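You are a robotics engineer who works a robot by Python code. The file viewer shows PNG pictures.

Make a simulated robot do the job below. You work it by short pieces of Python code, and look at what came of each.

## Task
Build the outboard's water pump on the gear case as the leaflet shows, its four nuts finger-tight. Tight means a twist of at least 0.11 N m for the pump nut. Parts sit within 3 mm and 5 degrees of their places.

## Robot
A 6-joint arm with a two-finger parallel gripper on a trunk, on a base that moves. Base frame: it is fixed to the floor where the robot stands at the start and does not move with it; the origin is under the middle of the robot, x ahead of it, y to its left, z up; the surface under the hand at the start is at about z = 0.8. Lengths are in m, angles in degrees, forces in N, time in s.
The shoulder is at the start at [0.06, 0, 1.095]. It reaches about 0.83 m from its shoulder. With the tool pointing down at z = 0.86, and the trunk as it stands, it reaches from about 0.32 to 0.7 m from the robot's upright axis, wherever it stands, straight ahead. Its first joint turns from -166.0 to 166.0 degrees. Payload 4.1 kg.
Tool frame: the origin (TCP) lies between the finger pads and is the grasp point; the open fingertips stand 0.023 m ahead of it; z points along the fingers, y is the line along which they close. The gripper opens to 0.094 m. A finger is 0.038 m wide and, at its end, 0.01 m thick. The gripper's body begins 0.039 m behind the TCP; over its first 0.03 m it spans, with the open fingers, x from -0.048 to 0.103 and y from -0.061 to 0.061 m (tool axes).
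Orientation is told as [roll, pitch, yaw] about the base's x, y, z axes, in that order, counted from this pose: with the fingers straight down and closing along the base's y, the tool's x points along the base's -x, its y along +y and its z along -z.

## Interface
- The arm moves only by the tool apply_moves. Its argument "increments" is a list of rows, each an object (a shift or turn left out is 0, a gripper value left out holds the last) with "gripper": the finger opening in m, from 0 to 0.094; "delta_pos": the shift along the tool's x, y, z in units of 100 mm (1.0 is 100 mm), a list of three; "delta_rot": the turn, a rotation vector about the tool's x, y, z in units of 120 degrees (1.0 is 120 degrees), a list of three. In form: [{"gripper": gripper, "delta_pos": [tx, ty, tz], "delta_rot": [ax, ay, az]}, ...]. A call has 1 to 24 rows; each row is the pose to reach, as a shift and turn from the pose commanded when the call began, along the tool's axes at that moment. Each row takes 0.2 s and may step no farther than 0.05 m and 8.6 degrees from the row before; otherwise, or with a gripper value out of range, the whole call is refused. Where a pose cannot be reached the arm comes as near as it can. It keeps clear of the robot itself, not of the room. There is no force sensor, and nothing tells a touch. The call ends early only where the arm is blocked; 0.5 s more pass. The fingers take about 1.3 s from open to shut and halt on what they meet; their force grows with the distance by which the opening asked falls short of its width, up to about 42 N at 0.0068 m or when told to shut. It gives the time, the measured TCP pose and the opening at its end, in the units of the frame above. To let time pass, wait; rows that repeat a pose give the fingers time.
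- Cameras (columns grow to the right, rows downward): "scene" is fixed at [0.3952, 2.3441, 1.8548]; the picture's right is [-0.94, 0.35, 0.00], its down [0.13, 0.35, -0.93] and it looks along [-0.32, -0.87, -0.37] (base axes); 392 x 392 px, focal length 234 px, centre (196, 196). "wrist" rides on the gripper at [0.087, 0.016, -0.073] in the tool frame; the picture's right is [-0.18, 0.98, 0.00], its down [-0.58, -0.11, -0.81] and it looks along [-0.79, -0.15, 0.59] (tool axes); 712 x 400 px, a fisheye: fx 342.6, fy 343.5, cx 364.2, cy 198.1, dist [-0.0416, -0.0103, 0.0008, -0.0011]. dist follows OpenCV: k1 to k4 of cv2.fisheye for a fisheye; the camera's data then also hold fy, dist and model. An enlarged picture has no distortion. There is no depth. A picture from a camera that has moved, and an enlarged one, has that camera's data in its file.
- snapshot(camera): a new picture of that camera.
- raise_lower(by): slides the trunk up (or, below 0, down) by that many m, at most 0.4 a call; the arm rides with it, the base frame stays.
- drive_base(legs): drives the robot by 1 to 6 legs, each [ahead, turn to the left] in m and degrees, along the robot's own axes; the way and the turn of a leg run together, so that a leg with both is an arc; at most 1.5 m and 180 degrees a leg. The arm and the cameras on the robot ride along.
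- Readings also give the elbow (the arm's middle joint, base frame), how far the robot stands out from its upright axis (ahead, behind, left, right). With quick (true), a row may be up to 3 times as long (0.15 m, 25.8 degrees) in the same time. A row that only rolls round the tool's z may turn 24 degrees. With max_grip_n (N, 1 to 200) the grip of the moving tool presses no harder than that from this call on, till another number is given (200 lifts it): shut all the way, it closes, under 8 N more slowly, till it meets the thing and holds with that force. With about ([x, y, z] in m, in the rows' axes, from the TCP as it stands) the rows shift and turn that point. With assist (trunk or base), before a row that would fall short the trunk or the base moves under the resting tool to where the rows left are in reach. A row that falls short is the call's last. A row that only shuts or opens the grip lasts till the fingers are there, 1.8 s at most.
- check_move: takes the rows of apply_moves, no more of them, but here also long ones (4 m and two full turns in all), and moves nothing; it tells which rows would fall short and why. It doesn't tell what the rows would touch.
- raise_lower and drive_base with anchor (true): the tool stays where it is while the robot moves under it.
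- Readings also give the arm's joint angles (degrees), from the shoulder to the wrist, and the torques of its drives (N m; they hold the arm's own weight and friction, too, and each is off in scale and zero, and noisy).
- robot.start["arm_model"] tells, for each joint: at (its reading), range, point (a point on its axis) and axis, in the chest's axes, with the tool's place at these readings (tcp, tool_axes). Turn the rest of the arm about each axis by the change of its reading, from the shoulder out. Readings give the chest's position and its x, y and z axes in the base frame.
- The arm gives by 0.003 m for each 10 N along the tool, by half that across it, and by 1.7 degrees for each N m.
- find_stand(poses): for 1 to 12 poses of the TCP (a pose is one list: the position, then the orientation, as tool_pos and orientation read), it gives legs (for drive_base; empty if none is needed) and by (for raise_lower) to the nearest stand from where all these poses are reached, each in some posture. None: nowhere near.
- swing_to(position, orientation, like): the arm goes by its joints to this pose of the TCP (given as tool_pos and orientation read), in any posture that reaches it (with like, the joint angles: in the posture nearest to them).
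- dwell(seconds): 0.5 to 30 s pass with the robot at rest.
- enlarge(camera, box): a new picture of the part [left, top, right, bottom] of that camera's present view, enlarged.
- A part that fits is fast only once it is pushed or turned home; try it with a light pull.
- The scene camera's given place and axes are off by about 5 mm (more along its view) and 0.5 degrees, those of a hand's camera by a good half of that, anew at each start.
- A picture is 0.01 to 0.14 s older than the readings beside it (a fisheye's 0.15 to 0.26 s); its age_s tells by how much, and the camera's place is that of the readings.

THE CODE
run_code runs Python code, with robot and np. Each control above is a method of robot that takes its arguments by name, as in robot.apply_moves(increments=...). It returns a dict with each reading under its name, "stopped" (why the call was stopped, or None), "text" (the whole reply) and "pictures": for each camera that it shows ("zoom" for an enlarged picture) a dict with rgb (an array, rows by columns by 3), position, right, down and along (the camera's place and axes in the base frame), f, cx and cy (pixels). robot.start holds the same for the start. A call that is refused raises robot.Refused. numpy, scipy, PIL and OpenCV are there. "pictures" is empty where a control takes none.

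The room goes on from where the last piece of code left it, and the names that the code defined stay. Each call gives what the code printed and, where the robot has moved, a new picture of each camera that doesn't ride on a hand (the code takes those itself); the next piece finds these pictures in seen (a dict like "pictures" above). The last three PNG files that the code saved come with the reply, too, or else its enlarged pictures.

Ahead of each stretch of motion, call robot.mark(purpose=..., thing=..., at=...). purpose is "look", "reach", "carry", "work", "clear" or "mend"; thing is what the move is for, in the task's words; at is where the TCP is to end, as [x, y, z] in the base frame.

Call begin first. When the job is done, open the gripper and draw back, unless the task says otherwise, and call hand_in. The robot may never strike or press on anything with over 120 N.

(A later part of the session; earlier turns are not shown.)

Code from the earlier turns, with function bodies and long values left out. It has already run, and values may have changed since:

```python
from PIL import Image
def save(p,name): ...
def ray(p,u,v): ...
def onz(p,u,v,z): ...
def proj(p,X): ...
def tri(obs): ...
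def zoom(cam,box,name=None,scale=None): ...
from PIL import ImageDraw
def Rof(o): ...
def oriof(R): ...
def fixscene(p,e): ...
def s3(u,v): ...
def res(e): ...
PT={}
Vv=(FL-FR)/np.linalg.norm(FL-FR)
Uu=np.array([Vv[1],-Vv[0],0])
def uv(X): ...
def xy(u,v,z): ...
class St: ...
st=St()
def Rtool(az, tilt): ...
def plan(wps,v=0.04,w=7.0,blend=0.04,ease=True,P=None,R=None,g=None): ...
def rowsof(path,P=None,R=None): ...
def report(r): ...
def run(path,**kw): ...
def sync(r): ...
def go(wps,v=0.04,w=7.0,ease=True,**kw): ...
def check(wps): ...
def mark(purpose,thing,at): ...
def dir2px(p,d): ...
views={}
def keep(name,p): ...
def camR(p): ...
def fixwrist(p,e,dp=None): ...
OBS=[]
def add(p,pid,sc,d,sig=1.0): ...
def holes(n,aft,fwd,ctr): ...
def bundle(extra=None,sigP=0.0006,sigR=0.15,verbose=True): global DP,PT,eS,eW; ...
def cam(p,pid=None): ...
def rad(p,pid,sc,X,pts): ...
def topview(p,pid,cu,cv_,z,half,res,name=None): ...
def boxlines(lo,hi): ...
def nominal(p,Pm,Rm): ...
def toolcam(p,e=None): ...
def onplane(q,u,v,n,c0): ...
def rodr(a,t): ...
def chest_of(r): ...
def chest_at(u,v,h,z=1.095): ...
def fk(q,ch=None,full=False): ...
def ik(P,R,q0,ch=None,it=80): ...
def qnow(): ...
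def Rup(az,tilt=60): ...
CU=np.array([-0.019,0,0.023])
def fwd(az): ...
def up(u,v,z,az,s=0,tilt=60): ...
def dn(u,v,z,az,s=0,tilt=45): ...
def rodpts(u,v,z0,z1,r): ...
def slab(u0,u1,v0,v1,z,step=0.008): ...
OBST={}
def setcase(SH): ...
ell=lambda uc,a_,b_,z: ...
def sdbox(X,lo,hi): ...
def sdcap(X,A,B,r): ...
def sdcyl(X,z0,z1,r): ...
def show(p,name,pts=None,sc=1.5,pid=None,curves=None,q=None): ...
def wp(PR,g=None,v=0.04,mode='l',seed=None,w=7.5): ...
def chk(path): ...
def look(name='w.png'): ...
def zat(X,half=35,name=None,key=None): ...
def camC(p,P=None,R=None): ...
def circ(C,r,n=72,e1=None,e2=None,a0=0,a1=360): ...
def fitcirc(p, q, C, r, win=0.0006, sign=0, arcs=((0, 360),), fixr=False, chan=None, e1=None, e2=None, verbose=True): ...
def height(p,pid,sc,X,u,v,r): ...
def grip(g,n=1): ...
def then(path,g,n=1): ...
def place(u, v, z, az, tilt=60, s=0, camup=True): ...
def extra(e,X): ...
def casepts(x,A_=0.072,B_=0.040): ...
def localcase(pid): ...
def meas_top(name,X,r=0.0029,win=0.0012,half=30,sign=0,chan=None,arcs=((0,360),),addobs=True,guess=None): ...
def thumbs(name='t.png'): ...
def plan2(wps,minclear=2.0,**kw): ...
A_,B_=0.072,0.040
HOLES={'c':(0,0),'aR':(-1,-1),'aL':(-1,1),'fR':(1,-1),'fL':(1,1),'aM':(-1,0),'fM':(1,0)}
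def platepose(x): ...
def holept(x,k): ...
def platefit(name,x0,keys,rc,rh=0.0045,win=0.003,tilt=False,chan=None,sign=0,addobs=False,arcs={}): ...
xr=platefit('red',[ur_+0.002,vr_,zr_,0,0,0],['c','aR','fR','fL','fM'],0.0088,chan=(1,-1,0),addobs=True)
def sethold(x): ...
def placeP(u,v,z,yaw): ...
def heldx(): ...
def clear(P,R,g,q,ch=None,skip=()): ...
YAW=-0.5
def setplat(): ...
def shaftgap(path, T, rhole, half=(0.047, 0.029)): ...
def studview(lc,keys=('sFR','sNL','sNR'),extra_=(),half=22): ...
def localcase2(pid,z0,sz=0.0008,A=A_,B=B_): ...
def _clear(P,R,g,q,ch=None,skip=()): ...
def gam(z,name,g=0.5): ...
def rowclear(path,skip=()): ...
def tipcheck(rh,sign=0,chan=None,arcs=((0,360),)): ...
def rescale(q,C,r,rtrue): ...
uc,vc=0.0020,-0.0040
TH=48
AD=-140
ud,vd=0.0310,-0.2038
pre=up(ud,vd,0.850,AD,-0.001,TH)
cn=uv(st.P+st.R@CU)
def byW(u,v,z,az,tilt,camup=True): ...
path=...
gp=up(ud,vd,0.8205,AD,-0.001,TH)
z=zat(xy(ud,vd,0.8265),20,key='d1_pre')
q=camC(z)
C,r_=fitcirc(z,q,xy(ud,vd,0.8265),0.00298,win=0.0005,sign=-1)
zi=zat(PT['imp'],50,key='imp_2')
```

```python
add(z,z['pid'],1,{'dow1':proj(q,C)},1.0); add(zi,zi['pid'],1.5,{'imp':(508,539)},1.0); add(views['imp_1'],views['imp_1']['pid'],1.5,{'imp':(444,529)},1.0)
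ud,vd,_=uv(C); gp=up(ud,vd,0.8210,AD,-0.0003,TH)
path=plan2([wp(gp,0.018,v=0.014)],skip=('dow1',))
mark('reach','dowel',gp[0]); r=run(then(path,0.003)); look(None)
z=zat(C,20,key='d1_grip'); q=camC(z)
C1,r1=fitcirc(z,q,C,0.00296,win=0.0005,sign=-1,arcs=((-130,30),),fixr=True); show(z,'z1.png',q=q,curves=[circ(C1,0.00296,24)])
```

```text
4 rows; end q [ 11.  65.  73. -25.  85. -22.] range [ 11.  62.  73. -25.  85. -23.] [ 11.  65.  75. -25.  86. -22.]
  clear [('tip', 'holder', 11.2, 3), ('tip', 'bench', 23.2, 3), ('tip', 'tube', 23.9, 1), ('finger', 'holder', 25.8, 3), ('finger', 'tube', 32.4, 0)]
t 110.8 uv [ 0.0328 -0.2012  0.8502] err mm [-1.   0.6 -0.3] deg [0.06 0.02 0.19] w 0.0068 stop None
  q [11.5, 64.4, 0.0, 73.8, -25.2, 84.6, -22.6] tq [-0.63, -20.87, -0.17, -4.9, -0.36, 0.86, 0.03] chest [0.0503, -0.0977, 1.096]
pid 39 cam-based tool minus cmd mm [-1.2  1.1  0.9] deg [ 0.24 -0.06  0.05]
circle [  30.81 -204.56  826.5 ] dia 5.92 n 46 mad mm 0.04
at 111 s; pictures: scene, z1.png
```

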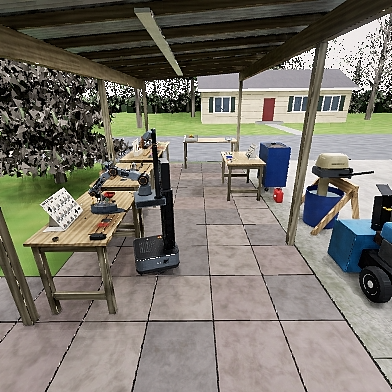

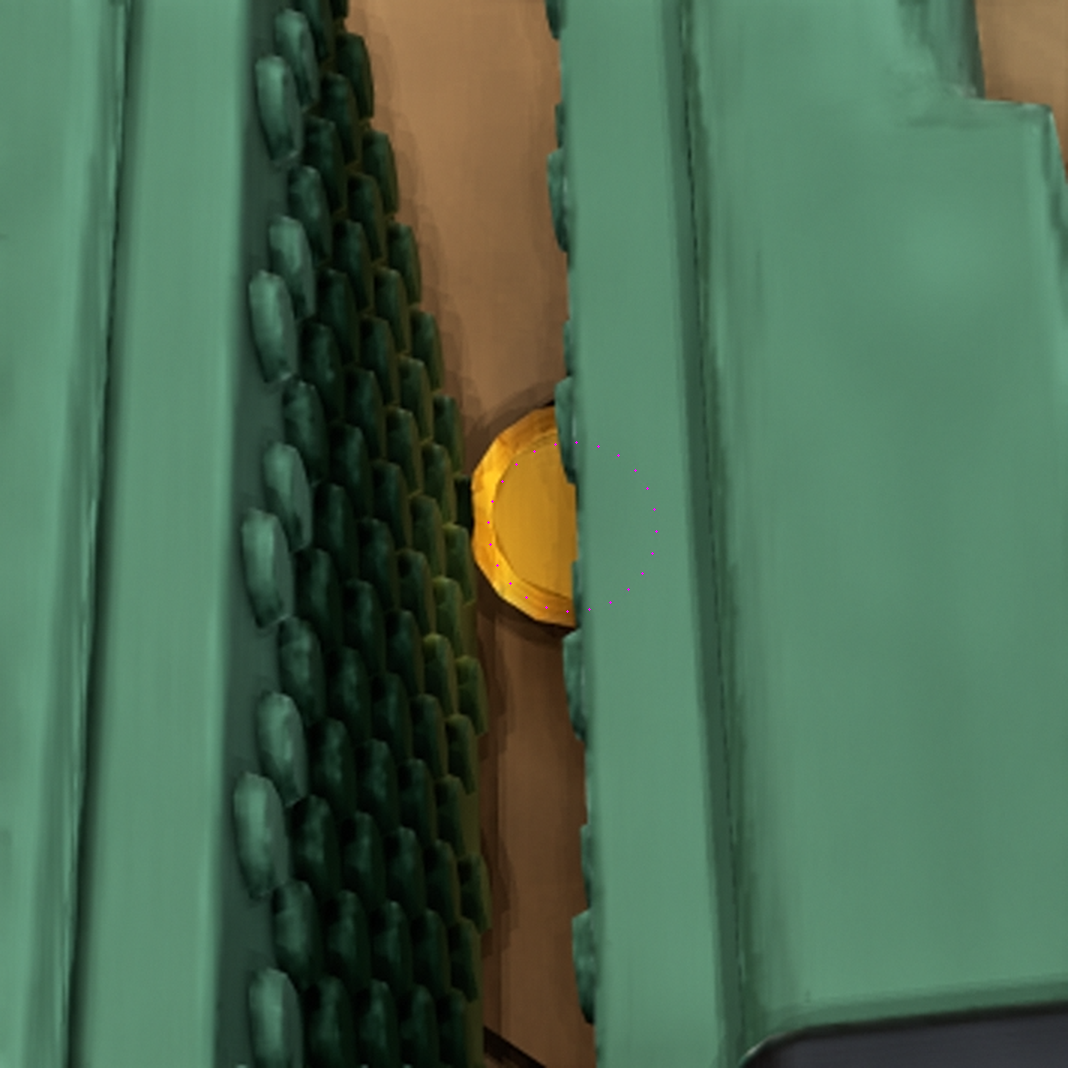

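```python
st.hold=st.R.T@(C1-st.P); st.hold[1]=0.0; print(st.hold*1000); del OBST['dow1']; LD=0.0275
st.box=((-.004,-.004,-LD),(.004,.004,0)); st.holdR=st.R.T; st.boxskip=('holder',)
OBST['dowA']=rodpts(-0.0345,-0.003,0.88,0.901,0.004)
hF=np.array([0.0382,-0.0042]); AF=-180.4
tg=place(*hF,0.8905+LD+0.004,AF,TH)
path=plan2([wp(place(ud,vd,0.858,AD,TH),v=0.016),wp(place(0.055,-0.12,0.955,-160,TH),v=0.035),wp(place(0.062,-0.035,0.968,AF,TH),v=0.03),wp(place(0.048,hF[1],0.962,AF,TH),v=0.02),wp(place(*hF,0.951,AF,TH),v=0.012),wp(tg,v=0.012)],minclear=2); rowclear(path); chk(path)
```

```text
[-15.1067   0.      19.1043]
IK miss 0.0025 [  5.  64.  48.   7. 115.   9.]
IK miss 0.0043 [  5.  65.  46.  10. 115.  13.]
  follow miss row 8 0.001 [  5.  64.  49.   6. 115.   7.]
16 rows; end q [  1.  65.  55.  12. 107.  14.] range [  1.  60.  48. -25.  85. -23.] [ 11.  65.  74.  12. 115.  15.]
  clear [('tip', 'studs', 4.1, 13), ('part', 'stack', 4.5, 15), ('finger', 'studs', 6.8, 15), ('part', 'studs', 8.1, 10), ('tip', 'shaft', 10.2, 11)]
4:16tip-holde 11:27tip-holde 20:37tip-tube 29:53tip-tube 35:71bod-studs 34:66bod-studs 31:71bod-studs 29:50tip-studs 29:28par-studs 24:13par-studs 18:8par-studs 13:10tip-shaft 11:5tip-studs 12:4tip-studs 9:4tip-studs 3:4tip-studs
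every row is in reach
at 111 s; pictures: scene
```

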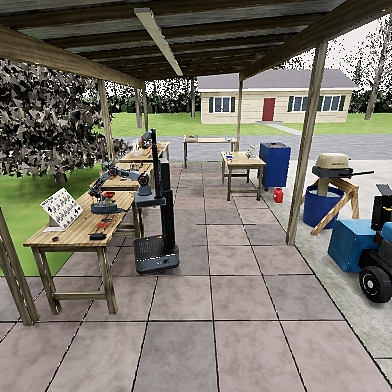

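```python
path=plan2([wp(place(ud,vd,0.858,AD,TH),v=0.016),wp(place(0.052,-0.12,0.955,-160,45),v=0.035),wp(place(0.060,-0.035,0.968,AF,44),v=0.03),wp(place(0.047,hF[1],0.962,AF,46),v=0.02),wp(place(*hF,0.951,AF,TH),v=0.012),wp(tg,v=0.012)],minclear=2); rowclear(path)
mark('carry','dowel',tg[0]); r=run(path); look()
lc=casepts([uc,vc,0.9368,YAW],A_,B_)
for k in ('sFL','sNL','sNR'): meas_top(k,lc[k],win=0.002)
xc=localcase2(st.pid,0.9368,sz=0.003); thumbs()
S=zoom('scene',[96,194,116,214],'z2.png',2.5)
```

```text
16 rows; end q [  1.  65.  55.  12. 107.  14.] range [  1.  57.  53. -25.  85. -23.] [ 11.  65.  74.  12. 110.  15.]
  clear [('tip', 'studs', 4.1, 13), ('part', 'stack', 4.5, 15), ('finger', 'studs', 6.8, 15), ('part', 'studs', 7.8, 10), ('tip', 'shaft', 9.4, 11)]
4:16tip-holde 11:27tip-holde 20:37tip-tube 28:53tip-tube 34:71bod-studs 34:66bod-studs 31:70bod-studs 29:51tip-studs 29:28par-studs 24:14par-studs 18:8par-studs 12:9tip-shaft 11:5tip-studs 12:4tip-studs 8:4tip-studs 3:4tip-studs
t 114.5 uv [ 0.0404 -0.0026  0.9474] err mm [-1.9  1.7  1.4] deg [0.16 0.05 0.11] w 0.0068 stop None
  q [1.2, 64.0, 0.0, 55.3, 12.4, 107.2, 14.4] tq [-0.33, -22.87, 0.13, -5.57, 0.22, 0.91, 0.0] chest [0.0503, -0.0976, 1.096]
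pid 40 cam-based tool minus cmd mm [-1.6  1.   2.4] deg [ 0.16 -0.06  0.04]
sFL [ 39.82  17.71 936.8 ] dia 5.7 moved [1.64 2.03]
sNL [-33.63  16.17 936.8 ] dia 5.9 moved [ 0.2  -0.14]
sNR [-35.65 -21.94 936.8 ] dia 5.81 moved [-1.47  1.74]
local case [  2.96  -2.81 938.98] -0.59 res [-18.  -11.4  34.2 -18.9 -18.1  31.3  -0.4   0.7]
at 114 s; pictures: scene, w.png, t.png, z2.png
```

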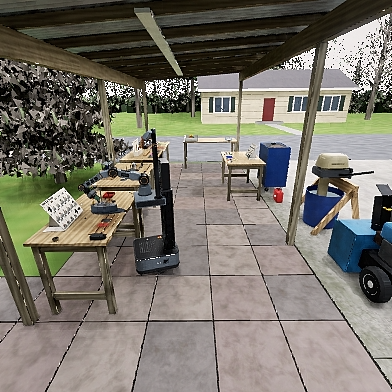

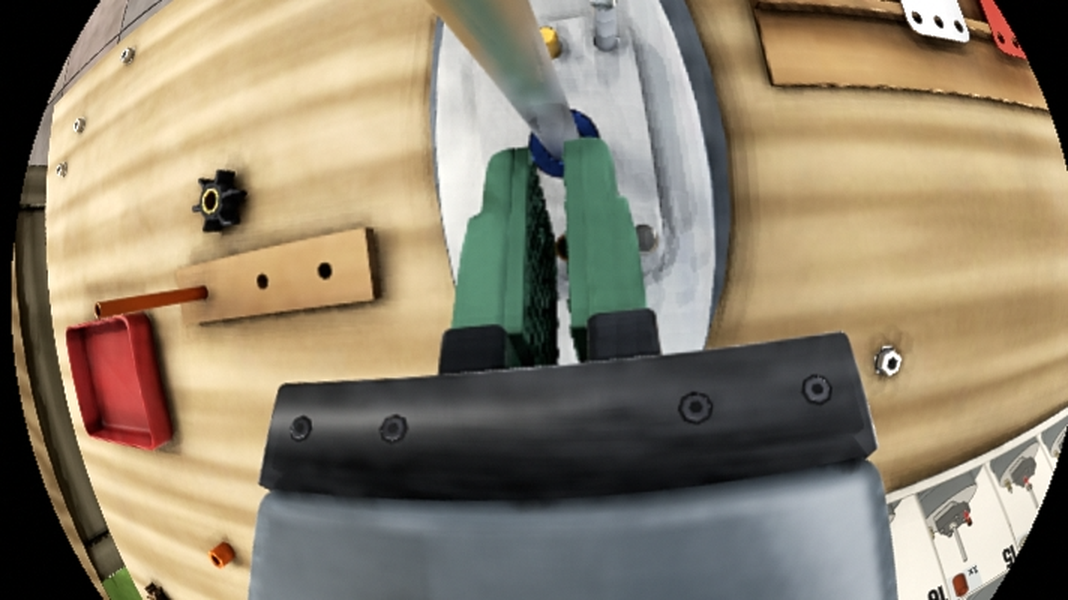

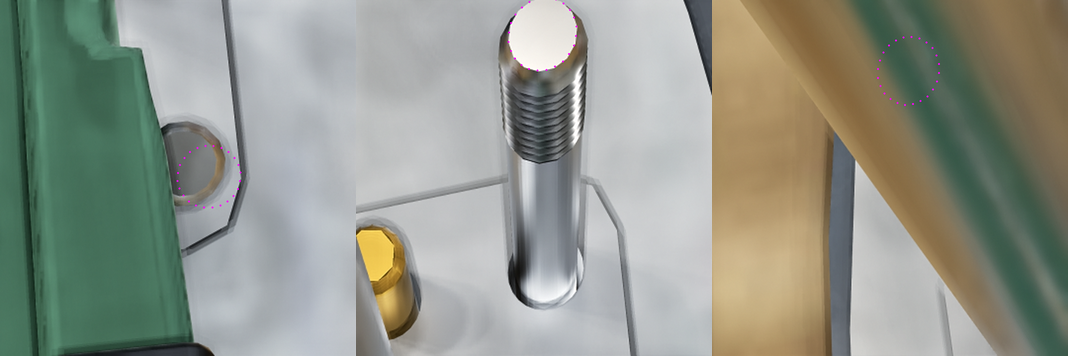

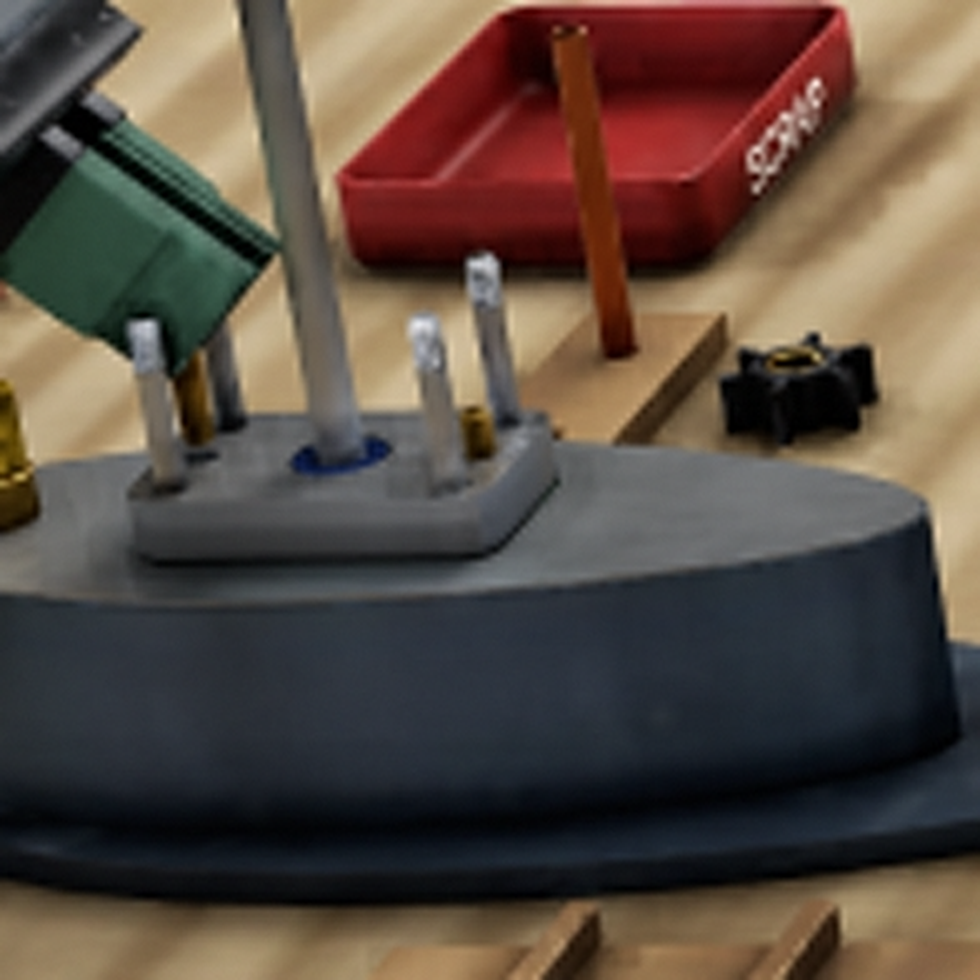

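```python
OBS[:]=[o for o in OBS if not(o[1]==st.pid and o[2] in('sNR','sFL'))]
z=zat(lc['sFL'],16,key='tmp2'); q=camC(z)
C,r_=fitcirc(z,q,lc['sFL']+0.0001*Uu-0.0005*Vv,0.00296,win=0.0005,sign=0,arcs=((-20,190),)); add(z,z['pid'],1,{'sFL':proj(q,C)},0.7)
show(z,'z2.png',q=q,curves=[circ(C,r_,24)],sc=1)
xc=localcase2(st.pid,0.9368,sz=0.003)
BASEOFF=np.array([0.0002,0.0004]); xb_=np.array([*(xc[:2]+BASEOFF),xc[2]-0.0467,xc[3],0,0])
def baseview(xb_,keys):
    ims=[]
    for k in keys:
        z=zat(holept(xb_,k),22 if k!='c' else 34,key='h_'+k); q=camC(z); im=Image.fromarray(z['rgb']); d=ImageDraw.Draw(im)
        cs=[circ(holept(xb_,kk),0.00457 if kk!='c' else 0.0124,40) for kk in HOLES]; c0,Rb=platepose(xb_)
        cs+=[np.array([c0+Rb@[x,s_*0.029,0] for x in np.arange(-.04,.0401,.002) for s_ in(-1,1)]+[c0+Rb@[s_*0.047,y,0] for y in np.arange(-.022,.0221,.002) for s_ in(-1,1)])]
        for u,v in proj(q,np.vstack(cs)): d.ellipse([u-1.2,v-1.2,u+1.2,v+1.2],fill='magenta')
        ims.append(np.array(im))
    Image.fromarray(np.vstack([np.hstack(ims[:2]),np.hstack(ims[2:])])).save('z1.png')
baseview(xb_,('aL','fL','fM','c'))
print('hole',uv(holept(xb_,'fM'))*1000,'dowel',uv(st.P+st.R@st.hold)*1000)
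```

```text
circle [ 38.32  15.63 936.8 ] dia 5.88 n 61 mad mm 0.039
local case [  2.16  -4.09 936.7 ] -0.43 res [ 0.1 -0.  -0.1  0.   0.3 -0. ]
hole [ 38.3637  -3.9665 890.003 ] dowel [ 38.2  -4.2 922. ]
at 114 s; pictures: z2.png, z1.png
```

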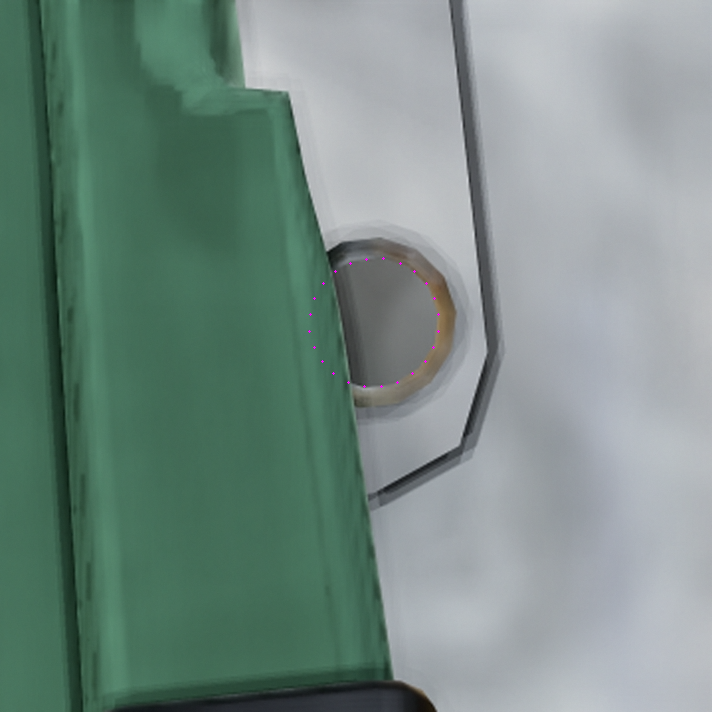

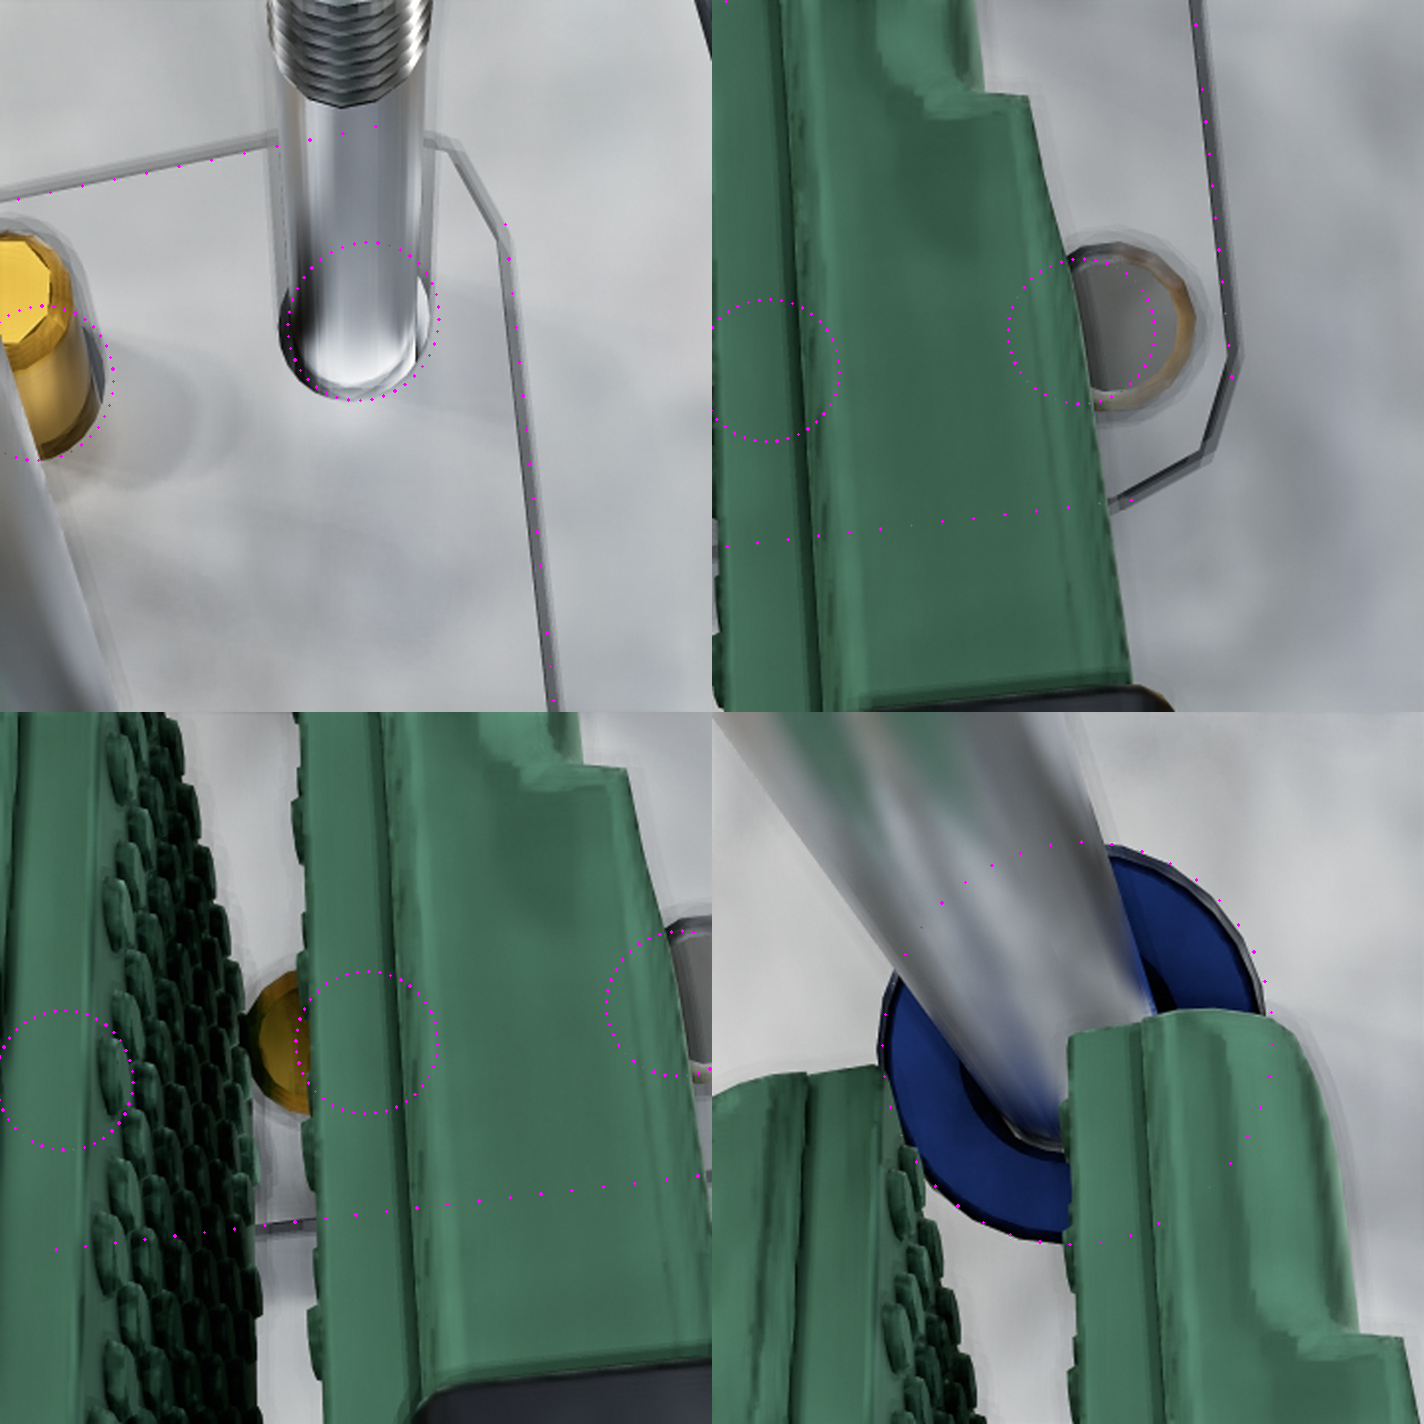

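```python
st.boxskip=('stack','case'); hF=np.array([0.0383,-0.0043])
tg=place(*hF,0.9135,AF,TH)
path=plan2([wp(tg,v=0.004)],minclear=0)
mark('carry','dowel',tg[0]); r=run(path); look(None)
z=zat(st.P+st.R@st.hold,20,key='d1_in'); q=camC(z); show(z,'z1.png',q=q,curves=[circ(st.P+st.R@st.hold,0.00296,24)],sc=1)
S=zoom('scene',[96,194,116,214],'z2.png',2.5)
```

```text
4 rows; end q [  1.  66.  54.  12. 107.  14.] range [  1.  65.  54.  12. 107.  14.] [  1.  66.  55.  12. 107.  14.]
  clear [('finger', 'studs', 2.2, 3), ('tip', 'studs', 4.0, 2), ('bump', 'rod', 8.6, 3), ('part', 'studs', 10.7, 1), ('camera', 'shaft', 15.3, 3)]
t 115.5 uv [ 0.0415 -0.0047  0.9384] err mm [-0.9 -0.4  0.9] deg [0.16 0.05 0.11] w 0.0068 stop None
  q [1.3, 65.2, 0.0, 54.7, 12.3, 106.7, 14.2] tq [-0.55, -22.24, -0.03, -5.36, 0.28, 0.83, 0.01] chest [0.0504, -0.0977, 1.096]
pid 41 cam-based tool minus cmd mm [-0.2  0.7  0.8] deg [ 0.29 -0.03  0.01]
at 115 s; pictures: scene, z1.png, z2.png
```

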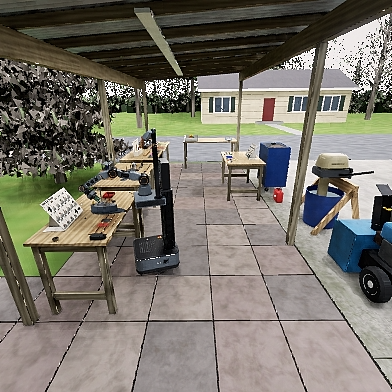

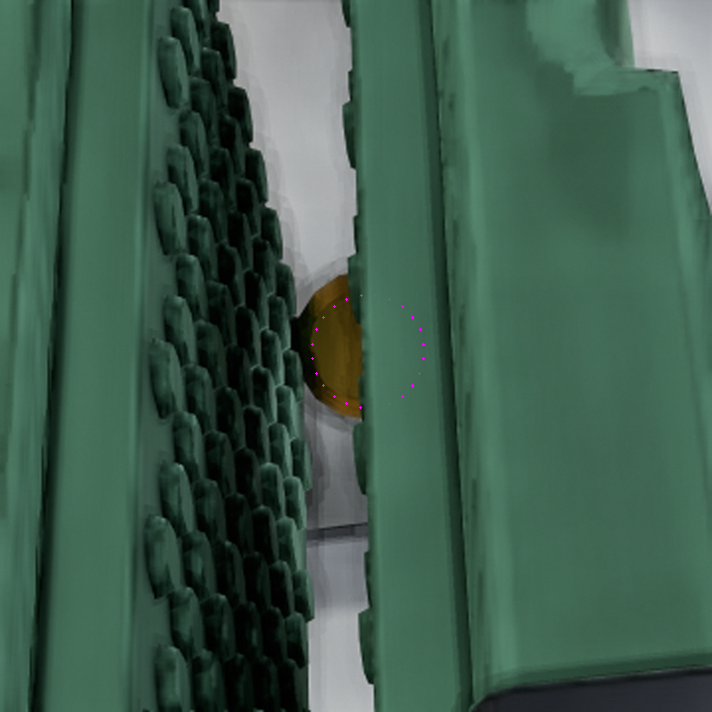

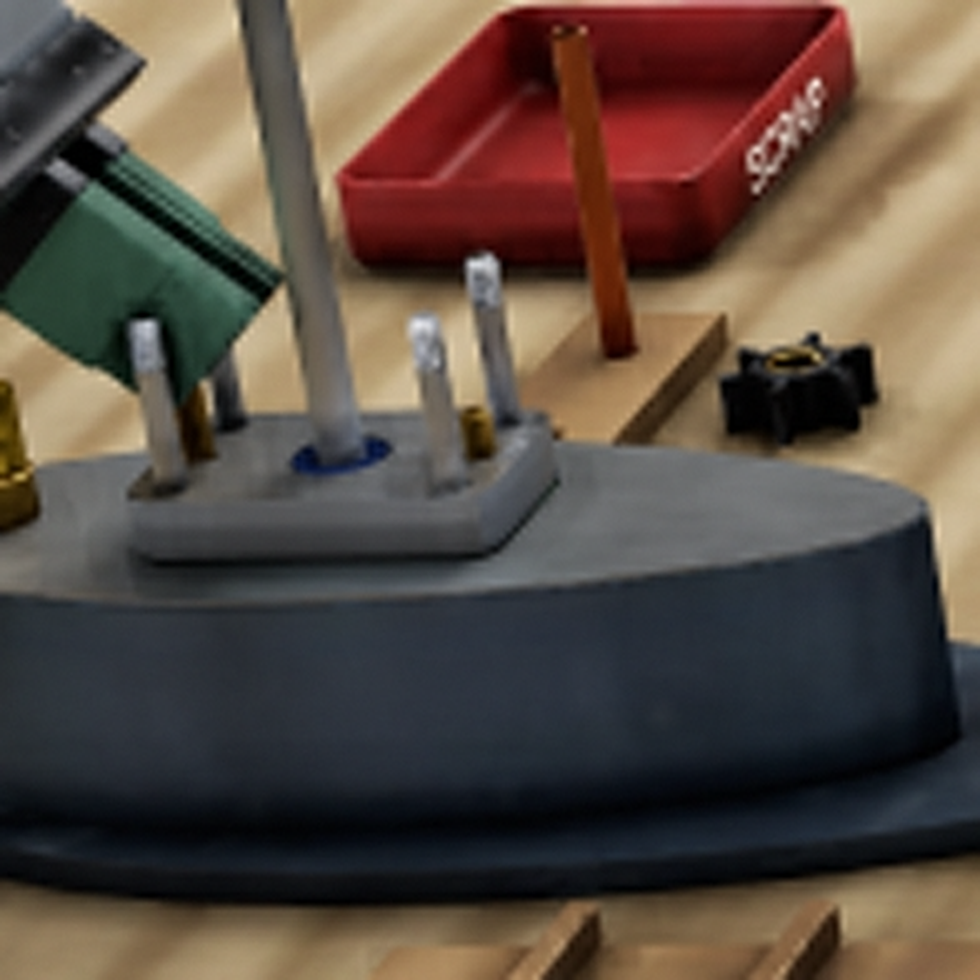

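```python
mark('clear','dowel',st.P); run(grip(0.0105)); st.box=None
S=zoom('scene',[96,194,116,214],'z2.png',2.5)
OBST['dowF']=rodpts(0.0375,-0.004,0.88,0.901,0.004)
cn=uv(st.P+st.R@CU)
pre=up(xr[0],xr[1],0.845,xr[3],0.007,60)
path=plan2([wp(up(cn[0],cn[1],0.947,AF,0,TH),0.0105,v=0.02),wp(up(0.06,0.02,0.972,-168,0,46),v=0.03),wp(byW(0.11,0.17,1.11,-115,50),0.068),wp(byW(-0.10,0.30,1.05,-45,57),mode='j'),wp(up(xr[0],xr[1],0.885,xr[3],0.007,60),mode='j'),wp(pre,v=0.025)],minclear=0); rowclear(path); chk(path)
```

```text
t 116.1 uv [ 0.0427 -0.0031  0.938 ] err mm [0.3 1.2 0.5] deg [0.16 0.05 0.11] w 0.0107 stop None
  q [1.3, 65.2, 0.0, 54.5, 12.3, 106.8, 14.2] tq [-0.42, -21.44, -0.19, -5.39, 0.19, 0.95, -0.04] chest [0.0504, -0.0977, 1.0961]
IK miss 0.0118 [ -2.  66.  42.   8. 115.  10.]
IK miss 0.0273 [ -3.  69.  36.   6. 115.   9.]
IK miss 0.0328 [ -4.  70.  35.   4. 115.   6.]
IK miss 0.0372 [ -5.  70.  33.   2. 115.   2.]
IK miss 0.04 [ -6.  71.  33.  -1. 115.  -1.]
IK miss 0.0411 [ -7.  71.  32.  -4. 115.  -4.]
IK miss 0.0405 [ -8.  71.  32.  -6. 115.  -7.]
IK miss 0.038 [ -9.  71.  33.  -9. 115. -11.]
IK miss 0.0341 [-10.  70.  34. -11. 115. -14.]
IK miss 0.029 [-11.  70.  36. -13. 115. -17.]
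IK miss 0.0229 [-12.  69.  38. -16. 115. -20.]
IK miss 0.0161 [-12.  68.  39. -18. 115. -22.]
IK miss 0.0086 [-13.  67.  41. -20. 115. -25.]
IK miss 0.0007 [-14.  66.  43. -22. 115. -27.]
  follow miss row 3 0.0031 [ -1.  65.  45.   9. 115.  11.]
  follow miss row 4 0.0262 [ -3.  68.  37.   5. 115.   7.]
  follow miss row 5 0.0387 [ -5.  70.  33.   0. 115.   1.]
  follow miss row 6 0.0411 [ -7.  71.  32.  -5. 115.  -6.]
  follow miss row 7 0.0367 [ -9.  71.  34. -10. 115. -12.]
  follow miss row 8 0.0269 [-11.  69.  36. -14. 115. -18.]
  follow miss row 9 0.0138 [-13.  68.  40. -19. 115. -23.]
30 rows; end q [-59.  61.  84. -82.  58. -41.] range [-59.  55.  32. -82.  58. -50.] [  1.  71.  86.  12. 115.  15.]
  clear [('tip', 'studs', 0.3, 0), ('finger', 'studs', 3.7, 0), ('bump', 'rod', 12.5, 0), ('camera', 'shaft', 15.6, 0), ('tip', 'shaft', 18.6, 3)]
5:0tip-studs 14:0tip-studs 19:7tip-studs 20:19tip-shaft 14:36tip-shaft 5:41tip-shaft 4:44tip-shaft 4:42tip-shaft 4:40tip-shaft 4:37tip-shaft 4:35tip-shaft 8:36tip-shaft 13:42tip-shaft 16:51tip-shaft 16:61tip-shaft 16:70tip-studs 17:78tip-studs 17:87tip-studs 18:94tip-case 19:102tip-case 21:113tip-case 26:110bum-plate 30:102tip-plate 32:90tip-plate 33:82tip-plate 34:75tip-plate 31:66tip-plate 23:49tip-red 17:32tip-red 7:25tip-red
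would fall short: row 3, 4, 5, 6, 15 (row 3: joint 5 at its end (1 is at the shoulder); short by 0.02 m and 14.0 degrees; another posture of the arm reaches the last pose; with assist the robot looks for a place from which the rows are in reach)
at 116 s; pictures: scene, z2.png
```

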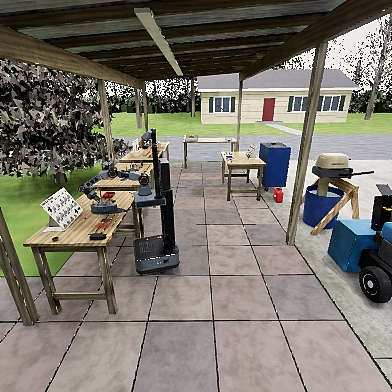

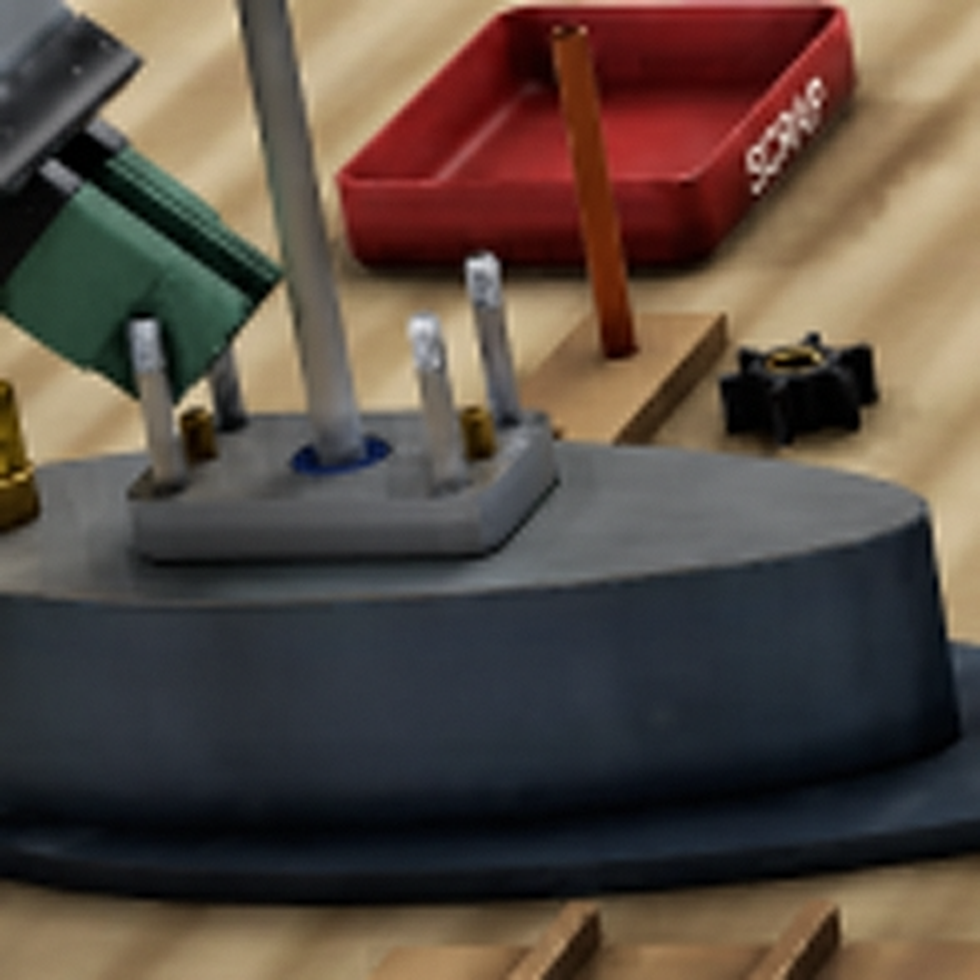

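```python
def wq(q,g=None,v=0.045,w=8.0): return wp(fk(np.array(q,float)),g,v,'j',np.array(q,float),w)
path=plan2([wp(up(cn[0],cn[1],0.947,AF,0,TH),0.0105,v=0.02),wp(up(0.058,0.012,0.975,-176,0,41),v=0.03,mode='j'),wq([-20,52,64,-10,99,-5],0.068),wp(up(xr[0],xr[1],0.89,xr[3],0.007,60),mode='j',seed=[-59,55,86,-82,58,-45],w=8),wp(pre,v=0.025)],minclear=0); rowclear(path); chk(path)
```

```text
29 rows; end q [-59.  61.  84. -82.  58. -41.] range [-59.  52.  52. -82.  58. -44.] [  1.  65.  87.  12. 109.  15.]
  clear [('tip', 'studs', 0.3, 0), ('finger', 'studs', 3.8, 0), ('tip', 'shaft', 9.9, 2), ('bump', 'rod', 12.6, 0), ('camera', 'shaft', 15.6, 0)]
6:0tip-studs 15:0tip-studs 22:10tip-shaft 21:16tip-shaft 19:19tip-shaft 21:14tip-shaft 21:16tip-shaft 20:25tip-shaft 18:38tip-shaft 14:51tip-shaft 12:62tip-shaft 12:75tip-studs 12:83tip-studs 13:95tip-studs 13:104tip-case 14:106tip-rails 15:102tip-rails 16:97tip-plate 17:91tip-plate 18:86tip-plate 19:83tip-plate 20:81tip-plate 21:78tip-plate 22:76tip-plate 23:73tip-plate 21:67tip-plate 20:50tip-red 18:32tip-red 7:25tip-red
would fall short: row 15 (row 15: the arm is stretched; short by 0.021 m and 302.0 degrees; another posture of the arm reaches the last pose; with assist the robot looks for a place from which the rows are in reach)
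at 116 s; pictures: scene
```

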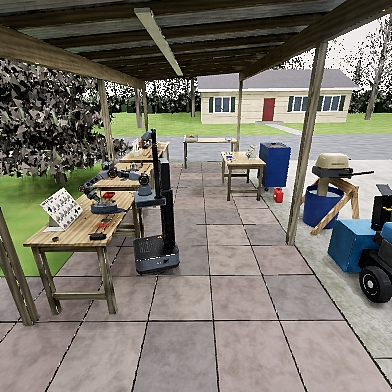

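```python
path=[(p,r_,g_ if k>7 else 0.0105) for k,(p,r_,g_) in enumerate(path)]
mark('reach','red gasket',pre[0]); r=run(path); look()
xr=platefit('red',xr,['c','aR','aL','fR','fL','fM'],0.0089,chan=(1,-1,0)); thumbs()
```

```text
t 123.0 uv [-0.1328  0.3285  0.8749] err mm [-1.2  1.5  1.9] deg [-0.09  0.03  0.22] w 0.0678 stop None
  q [-58.8, 60.3, 0.0, 84.8, -82.4, 57.9, -41.0] tq [0.17, -21.96, 0.0, -4.73, -0.64, 0.75, 0.04] chest [0.0503, -0.0975, 1.096]
pid 42 cam-based tool minus cmd mm [-1.1  0.5  1.7] deg [-0.14  0.06  0.06]
red_c [-114.74  326.82  816.2 ] dia 17.94 moved [-0.61 -0.01]
red_aR [-150.97  306.79  816.2 ] dia 9.14 moved [-0.73 -0.25]
red_aL [-150.93  346.98  816.2 ] dia 9.17 moved [-0.91 -0.06]
red_fR [-78.61 306.64 816.2 ] dia 9.18 moved [-0.37  0.01]
red_fL [-78.51 346.86 816.2 ] dia 9.17 moved [-0.5   0.23]
red_fM [-78.56 326.75 816.2 ] dia 9.17 moved [-0.43  0.12]
red pose [-114.95  326.75  817.1 ] [-0.11 -0.   -0.  ] res [ 0.1  0.2  0.2  0.1 -0.2 -0.3 -0.1 -0.2  0.   0.1  0.   0.  -0.   0. ]
at 123 s; pictures: scene, w.png, t.png
```

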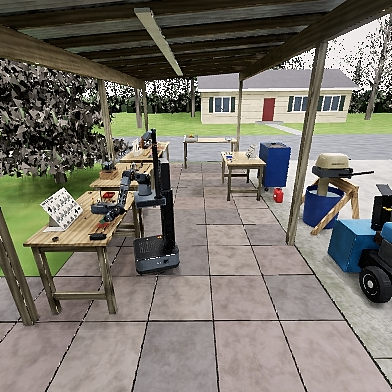

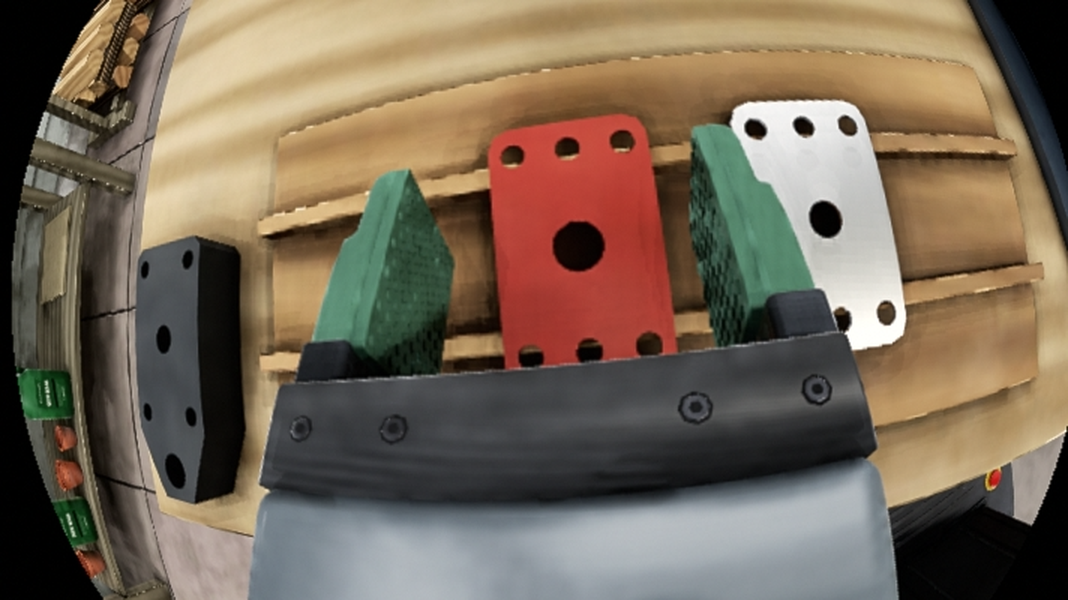

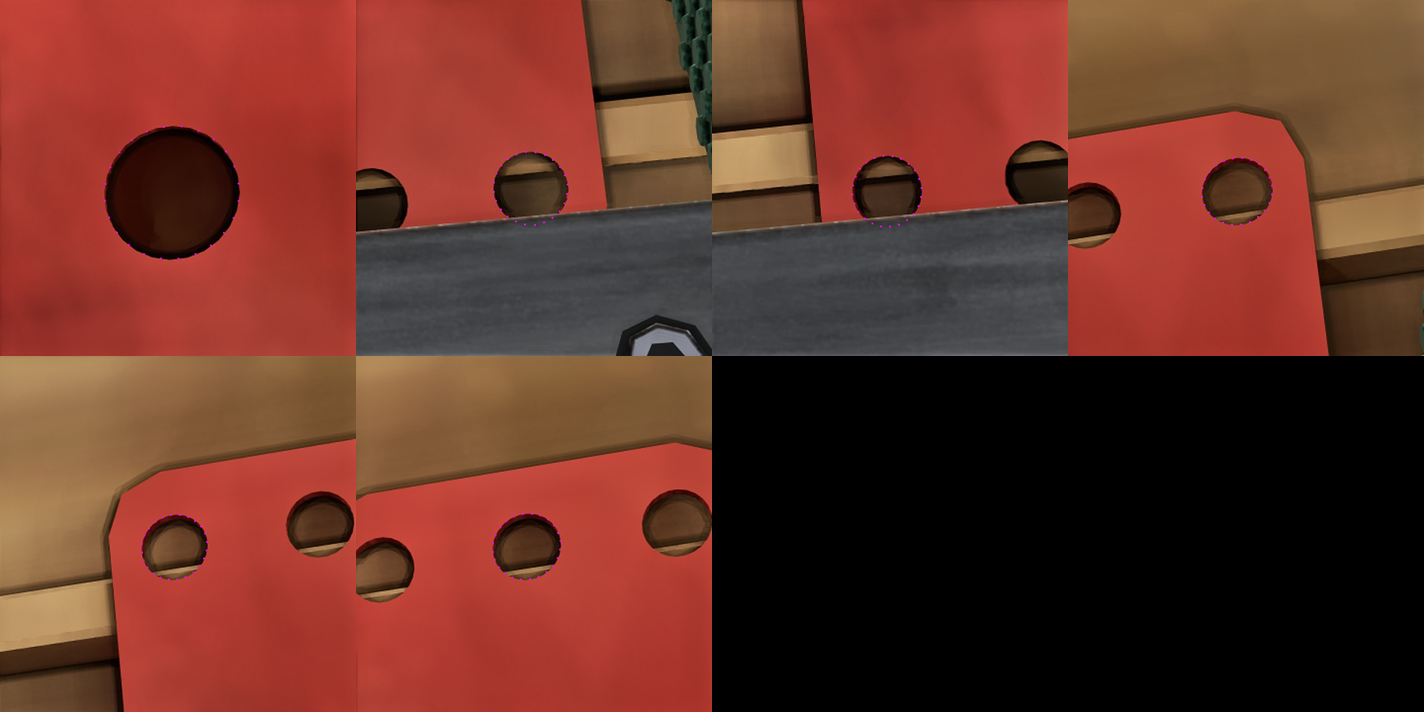

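```python
gp=up(xr[0],xr[1],xr[2]-0.005,xr[3],0.006,60)
path=plan2([wp(gp,0.068,v=0.018)],skip=('red',))
mark('reach','red gasket',gp[0]); r=run(then(path,0.053)); look(None)
xr2=platefit('red',xr,['c','fR','fL','fM'],0.0089,chan=(1,-1,0),win=0.002); thumbs()
print('top above corner',xr2[2]-uv(st.P+st.R@CU)[2],'s',xr2[0]-uv(st.P+st.R@CU)[0])
```

```text
4 rows; end q [-59.  66.  82. -84.  57. -38.] range [-59.  61.  82. -84.  57. -40.] [-59.  66.  84. -83.  58. -38.]
  clear [('tip', 'rails', 7.4, 3), ('finger', 'rails', 8.6, 3), ('finger', 'plate', 12.5, 2), ('tip', 'bench', 14.3, 3), ('tip', 'plate', 15.8, 1)]
t 125.0 uv [-0.1333  0.3279  0.842 ] err mm [-1.9  1.1  1.9] deg [-0.14  0.05 -0.09] w 0.0574 stop None
  q [-58.8, 65.0, 0.0, 82.2, -83.7, 57.7, -38.5] tq [-0.38, -21.06, -0.07, -4.81, -0.47, 0.92, -0.06] chest [0.0503, -0.0975, 1.096]
pid 43 cam-based tool minus cmd mm [-2.3  0.1  2.1] deg [-0.18  0.05 -0.19]
red_c [-114.52  326.82  817.1 ] dia 17.86 moved [0.42 0.07]
red_fR [-78.67 306.63 817.11] dia 9.12 moved [ 0.31 -0.05]
red_fL [-78.43 346.62 817.11] dia 9.13 moved [ 0.48 -0.07]
red_fM [-78.55 326.62 817.11] dia 9.12 moved [ 0.4  -0.06]
red pose [-114.51  326.83  817.02] [-0.32 -0.    0.  ] res [-0.1  0.1 -0.  -0.2  0.1  0.1  0.   0.  -0.   0. ]
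top above corner 0.004919551350927476 s 0.006440418197602757
at 125 s; pictures: scene, t.png
```

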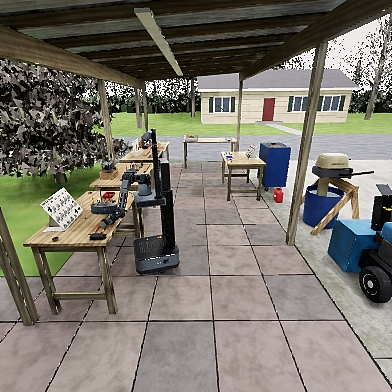

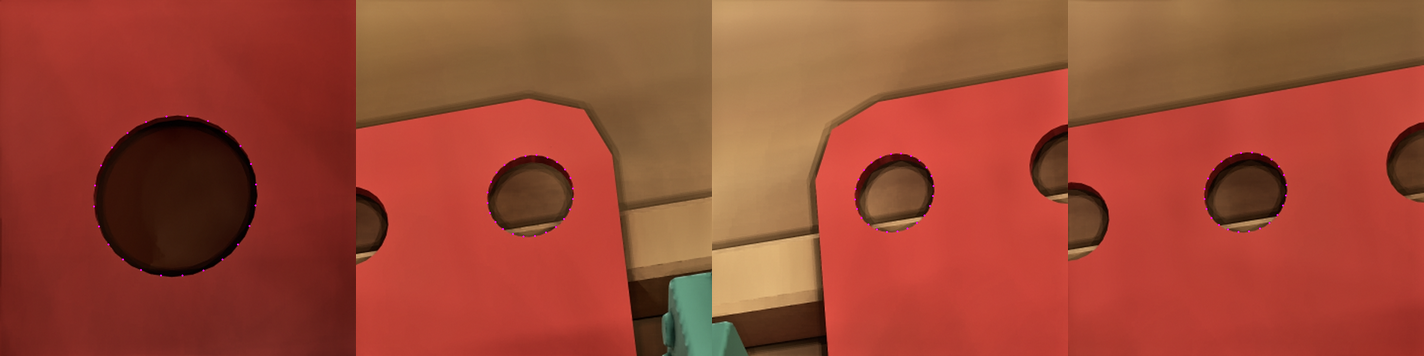

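```python
sethold(xr2); st.box=((-.047,-.029,-.0015),(.047,.029,0)); st.boxskip=('shaft','studs'); del OBST['red']
us,vs=0.0023,-0.0039; YAW=-0.45
tg=placeP(0.0020,-0.0040,0.9370+0.0015+0.003,YAW)
path=plan2([wp(placeP(xr2[0],xr2[1],0.87,xr2[3]),v=0.03),wp(placeP(-0.03,0.11,1.08,YAW),mode='j',v=0.045),wp(placeP(us,vs,1.097,YAW),v=0.032),wp(placeP(us,vs,1.06,YAW),v=0.014),wp(placeP(0.002,-0.004,0.96,YAW),v=0.028),wp(tg,v=0.012)])
gap=shaftgap(path,0.0015,0.0089); print('gap',gap); assert gap>2.5
mark('carry','red gasket',tg[0]); r=run(path); look()
lc=casepts([0.002,-0.004,0.9368,YAW],A_,B_); xh=platefit('red',heldx(),['fR','fM'],0.0089,chan=(1,-1,0),win=0.0008); print(heldx())
meas_top('rod',lc['rod'],win=0.002); thumbs(); studview(lc)
```

```text
23 rows; end q [ -17.   25.  139. -138.   47.  -13.] range [ -59.   -1.   83. -138.   31.  -56.] [-17.  64. 139. -83.  58. -13.]
  clear [('part', 'rails', 9.0, 0), ('finger', 'studs', 13.3, 22), ('tip', 'studs', 13.7, 22), ('tip', 'rails', 14.4, 0), ('finger', 'rails', 16.6, 0)]
gap 2.8
t 129.9 uv [-0.0164 -0.0042  0.9656] err mm [-1.5 -0.1  1.1] deg [ 0.13  0.06 -0.03] w 0.0574 stop None
  q [-17.1, 24.0, 0.0, 138.8, -138.0, 46.2, -13.1] tq [0.03, -13.41, 0.05, -3.72, -0.26, 1.02, 0.04] chest [0.0503, -0.0976, 1.096]
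pid 44 cam-based tool minus cmd mm [0.1 0.1 0.8] deg [0.03 0.04 0.04]
red_fR [ 37.9  -24.28 941.5 ] dia 9.13 moved [ 0.06 -0.  ]
red_fM [ 38.06  -4.28 941.5 ] dia 9.14 moved [ 0.06 -0.  ]
red pose [  2.06  -3.99 941.5 ] [-0.46 -0.    0.  ] res [-0. -0. -0. -0.  0.  0.]
[ 0.002  -0.004   0.9415 -0.45   -0.      0.    ]
rod [ 93.86  -5.13 922.36] dia 5.97 moved [ 0.14 -0.41]
at 130 s; pictures: scene, w.png, t.png, z1.png
```

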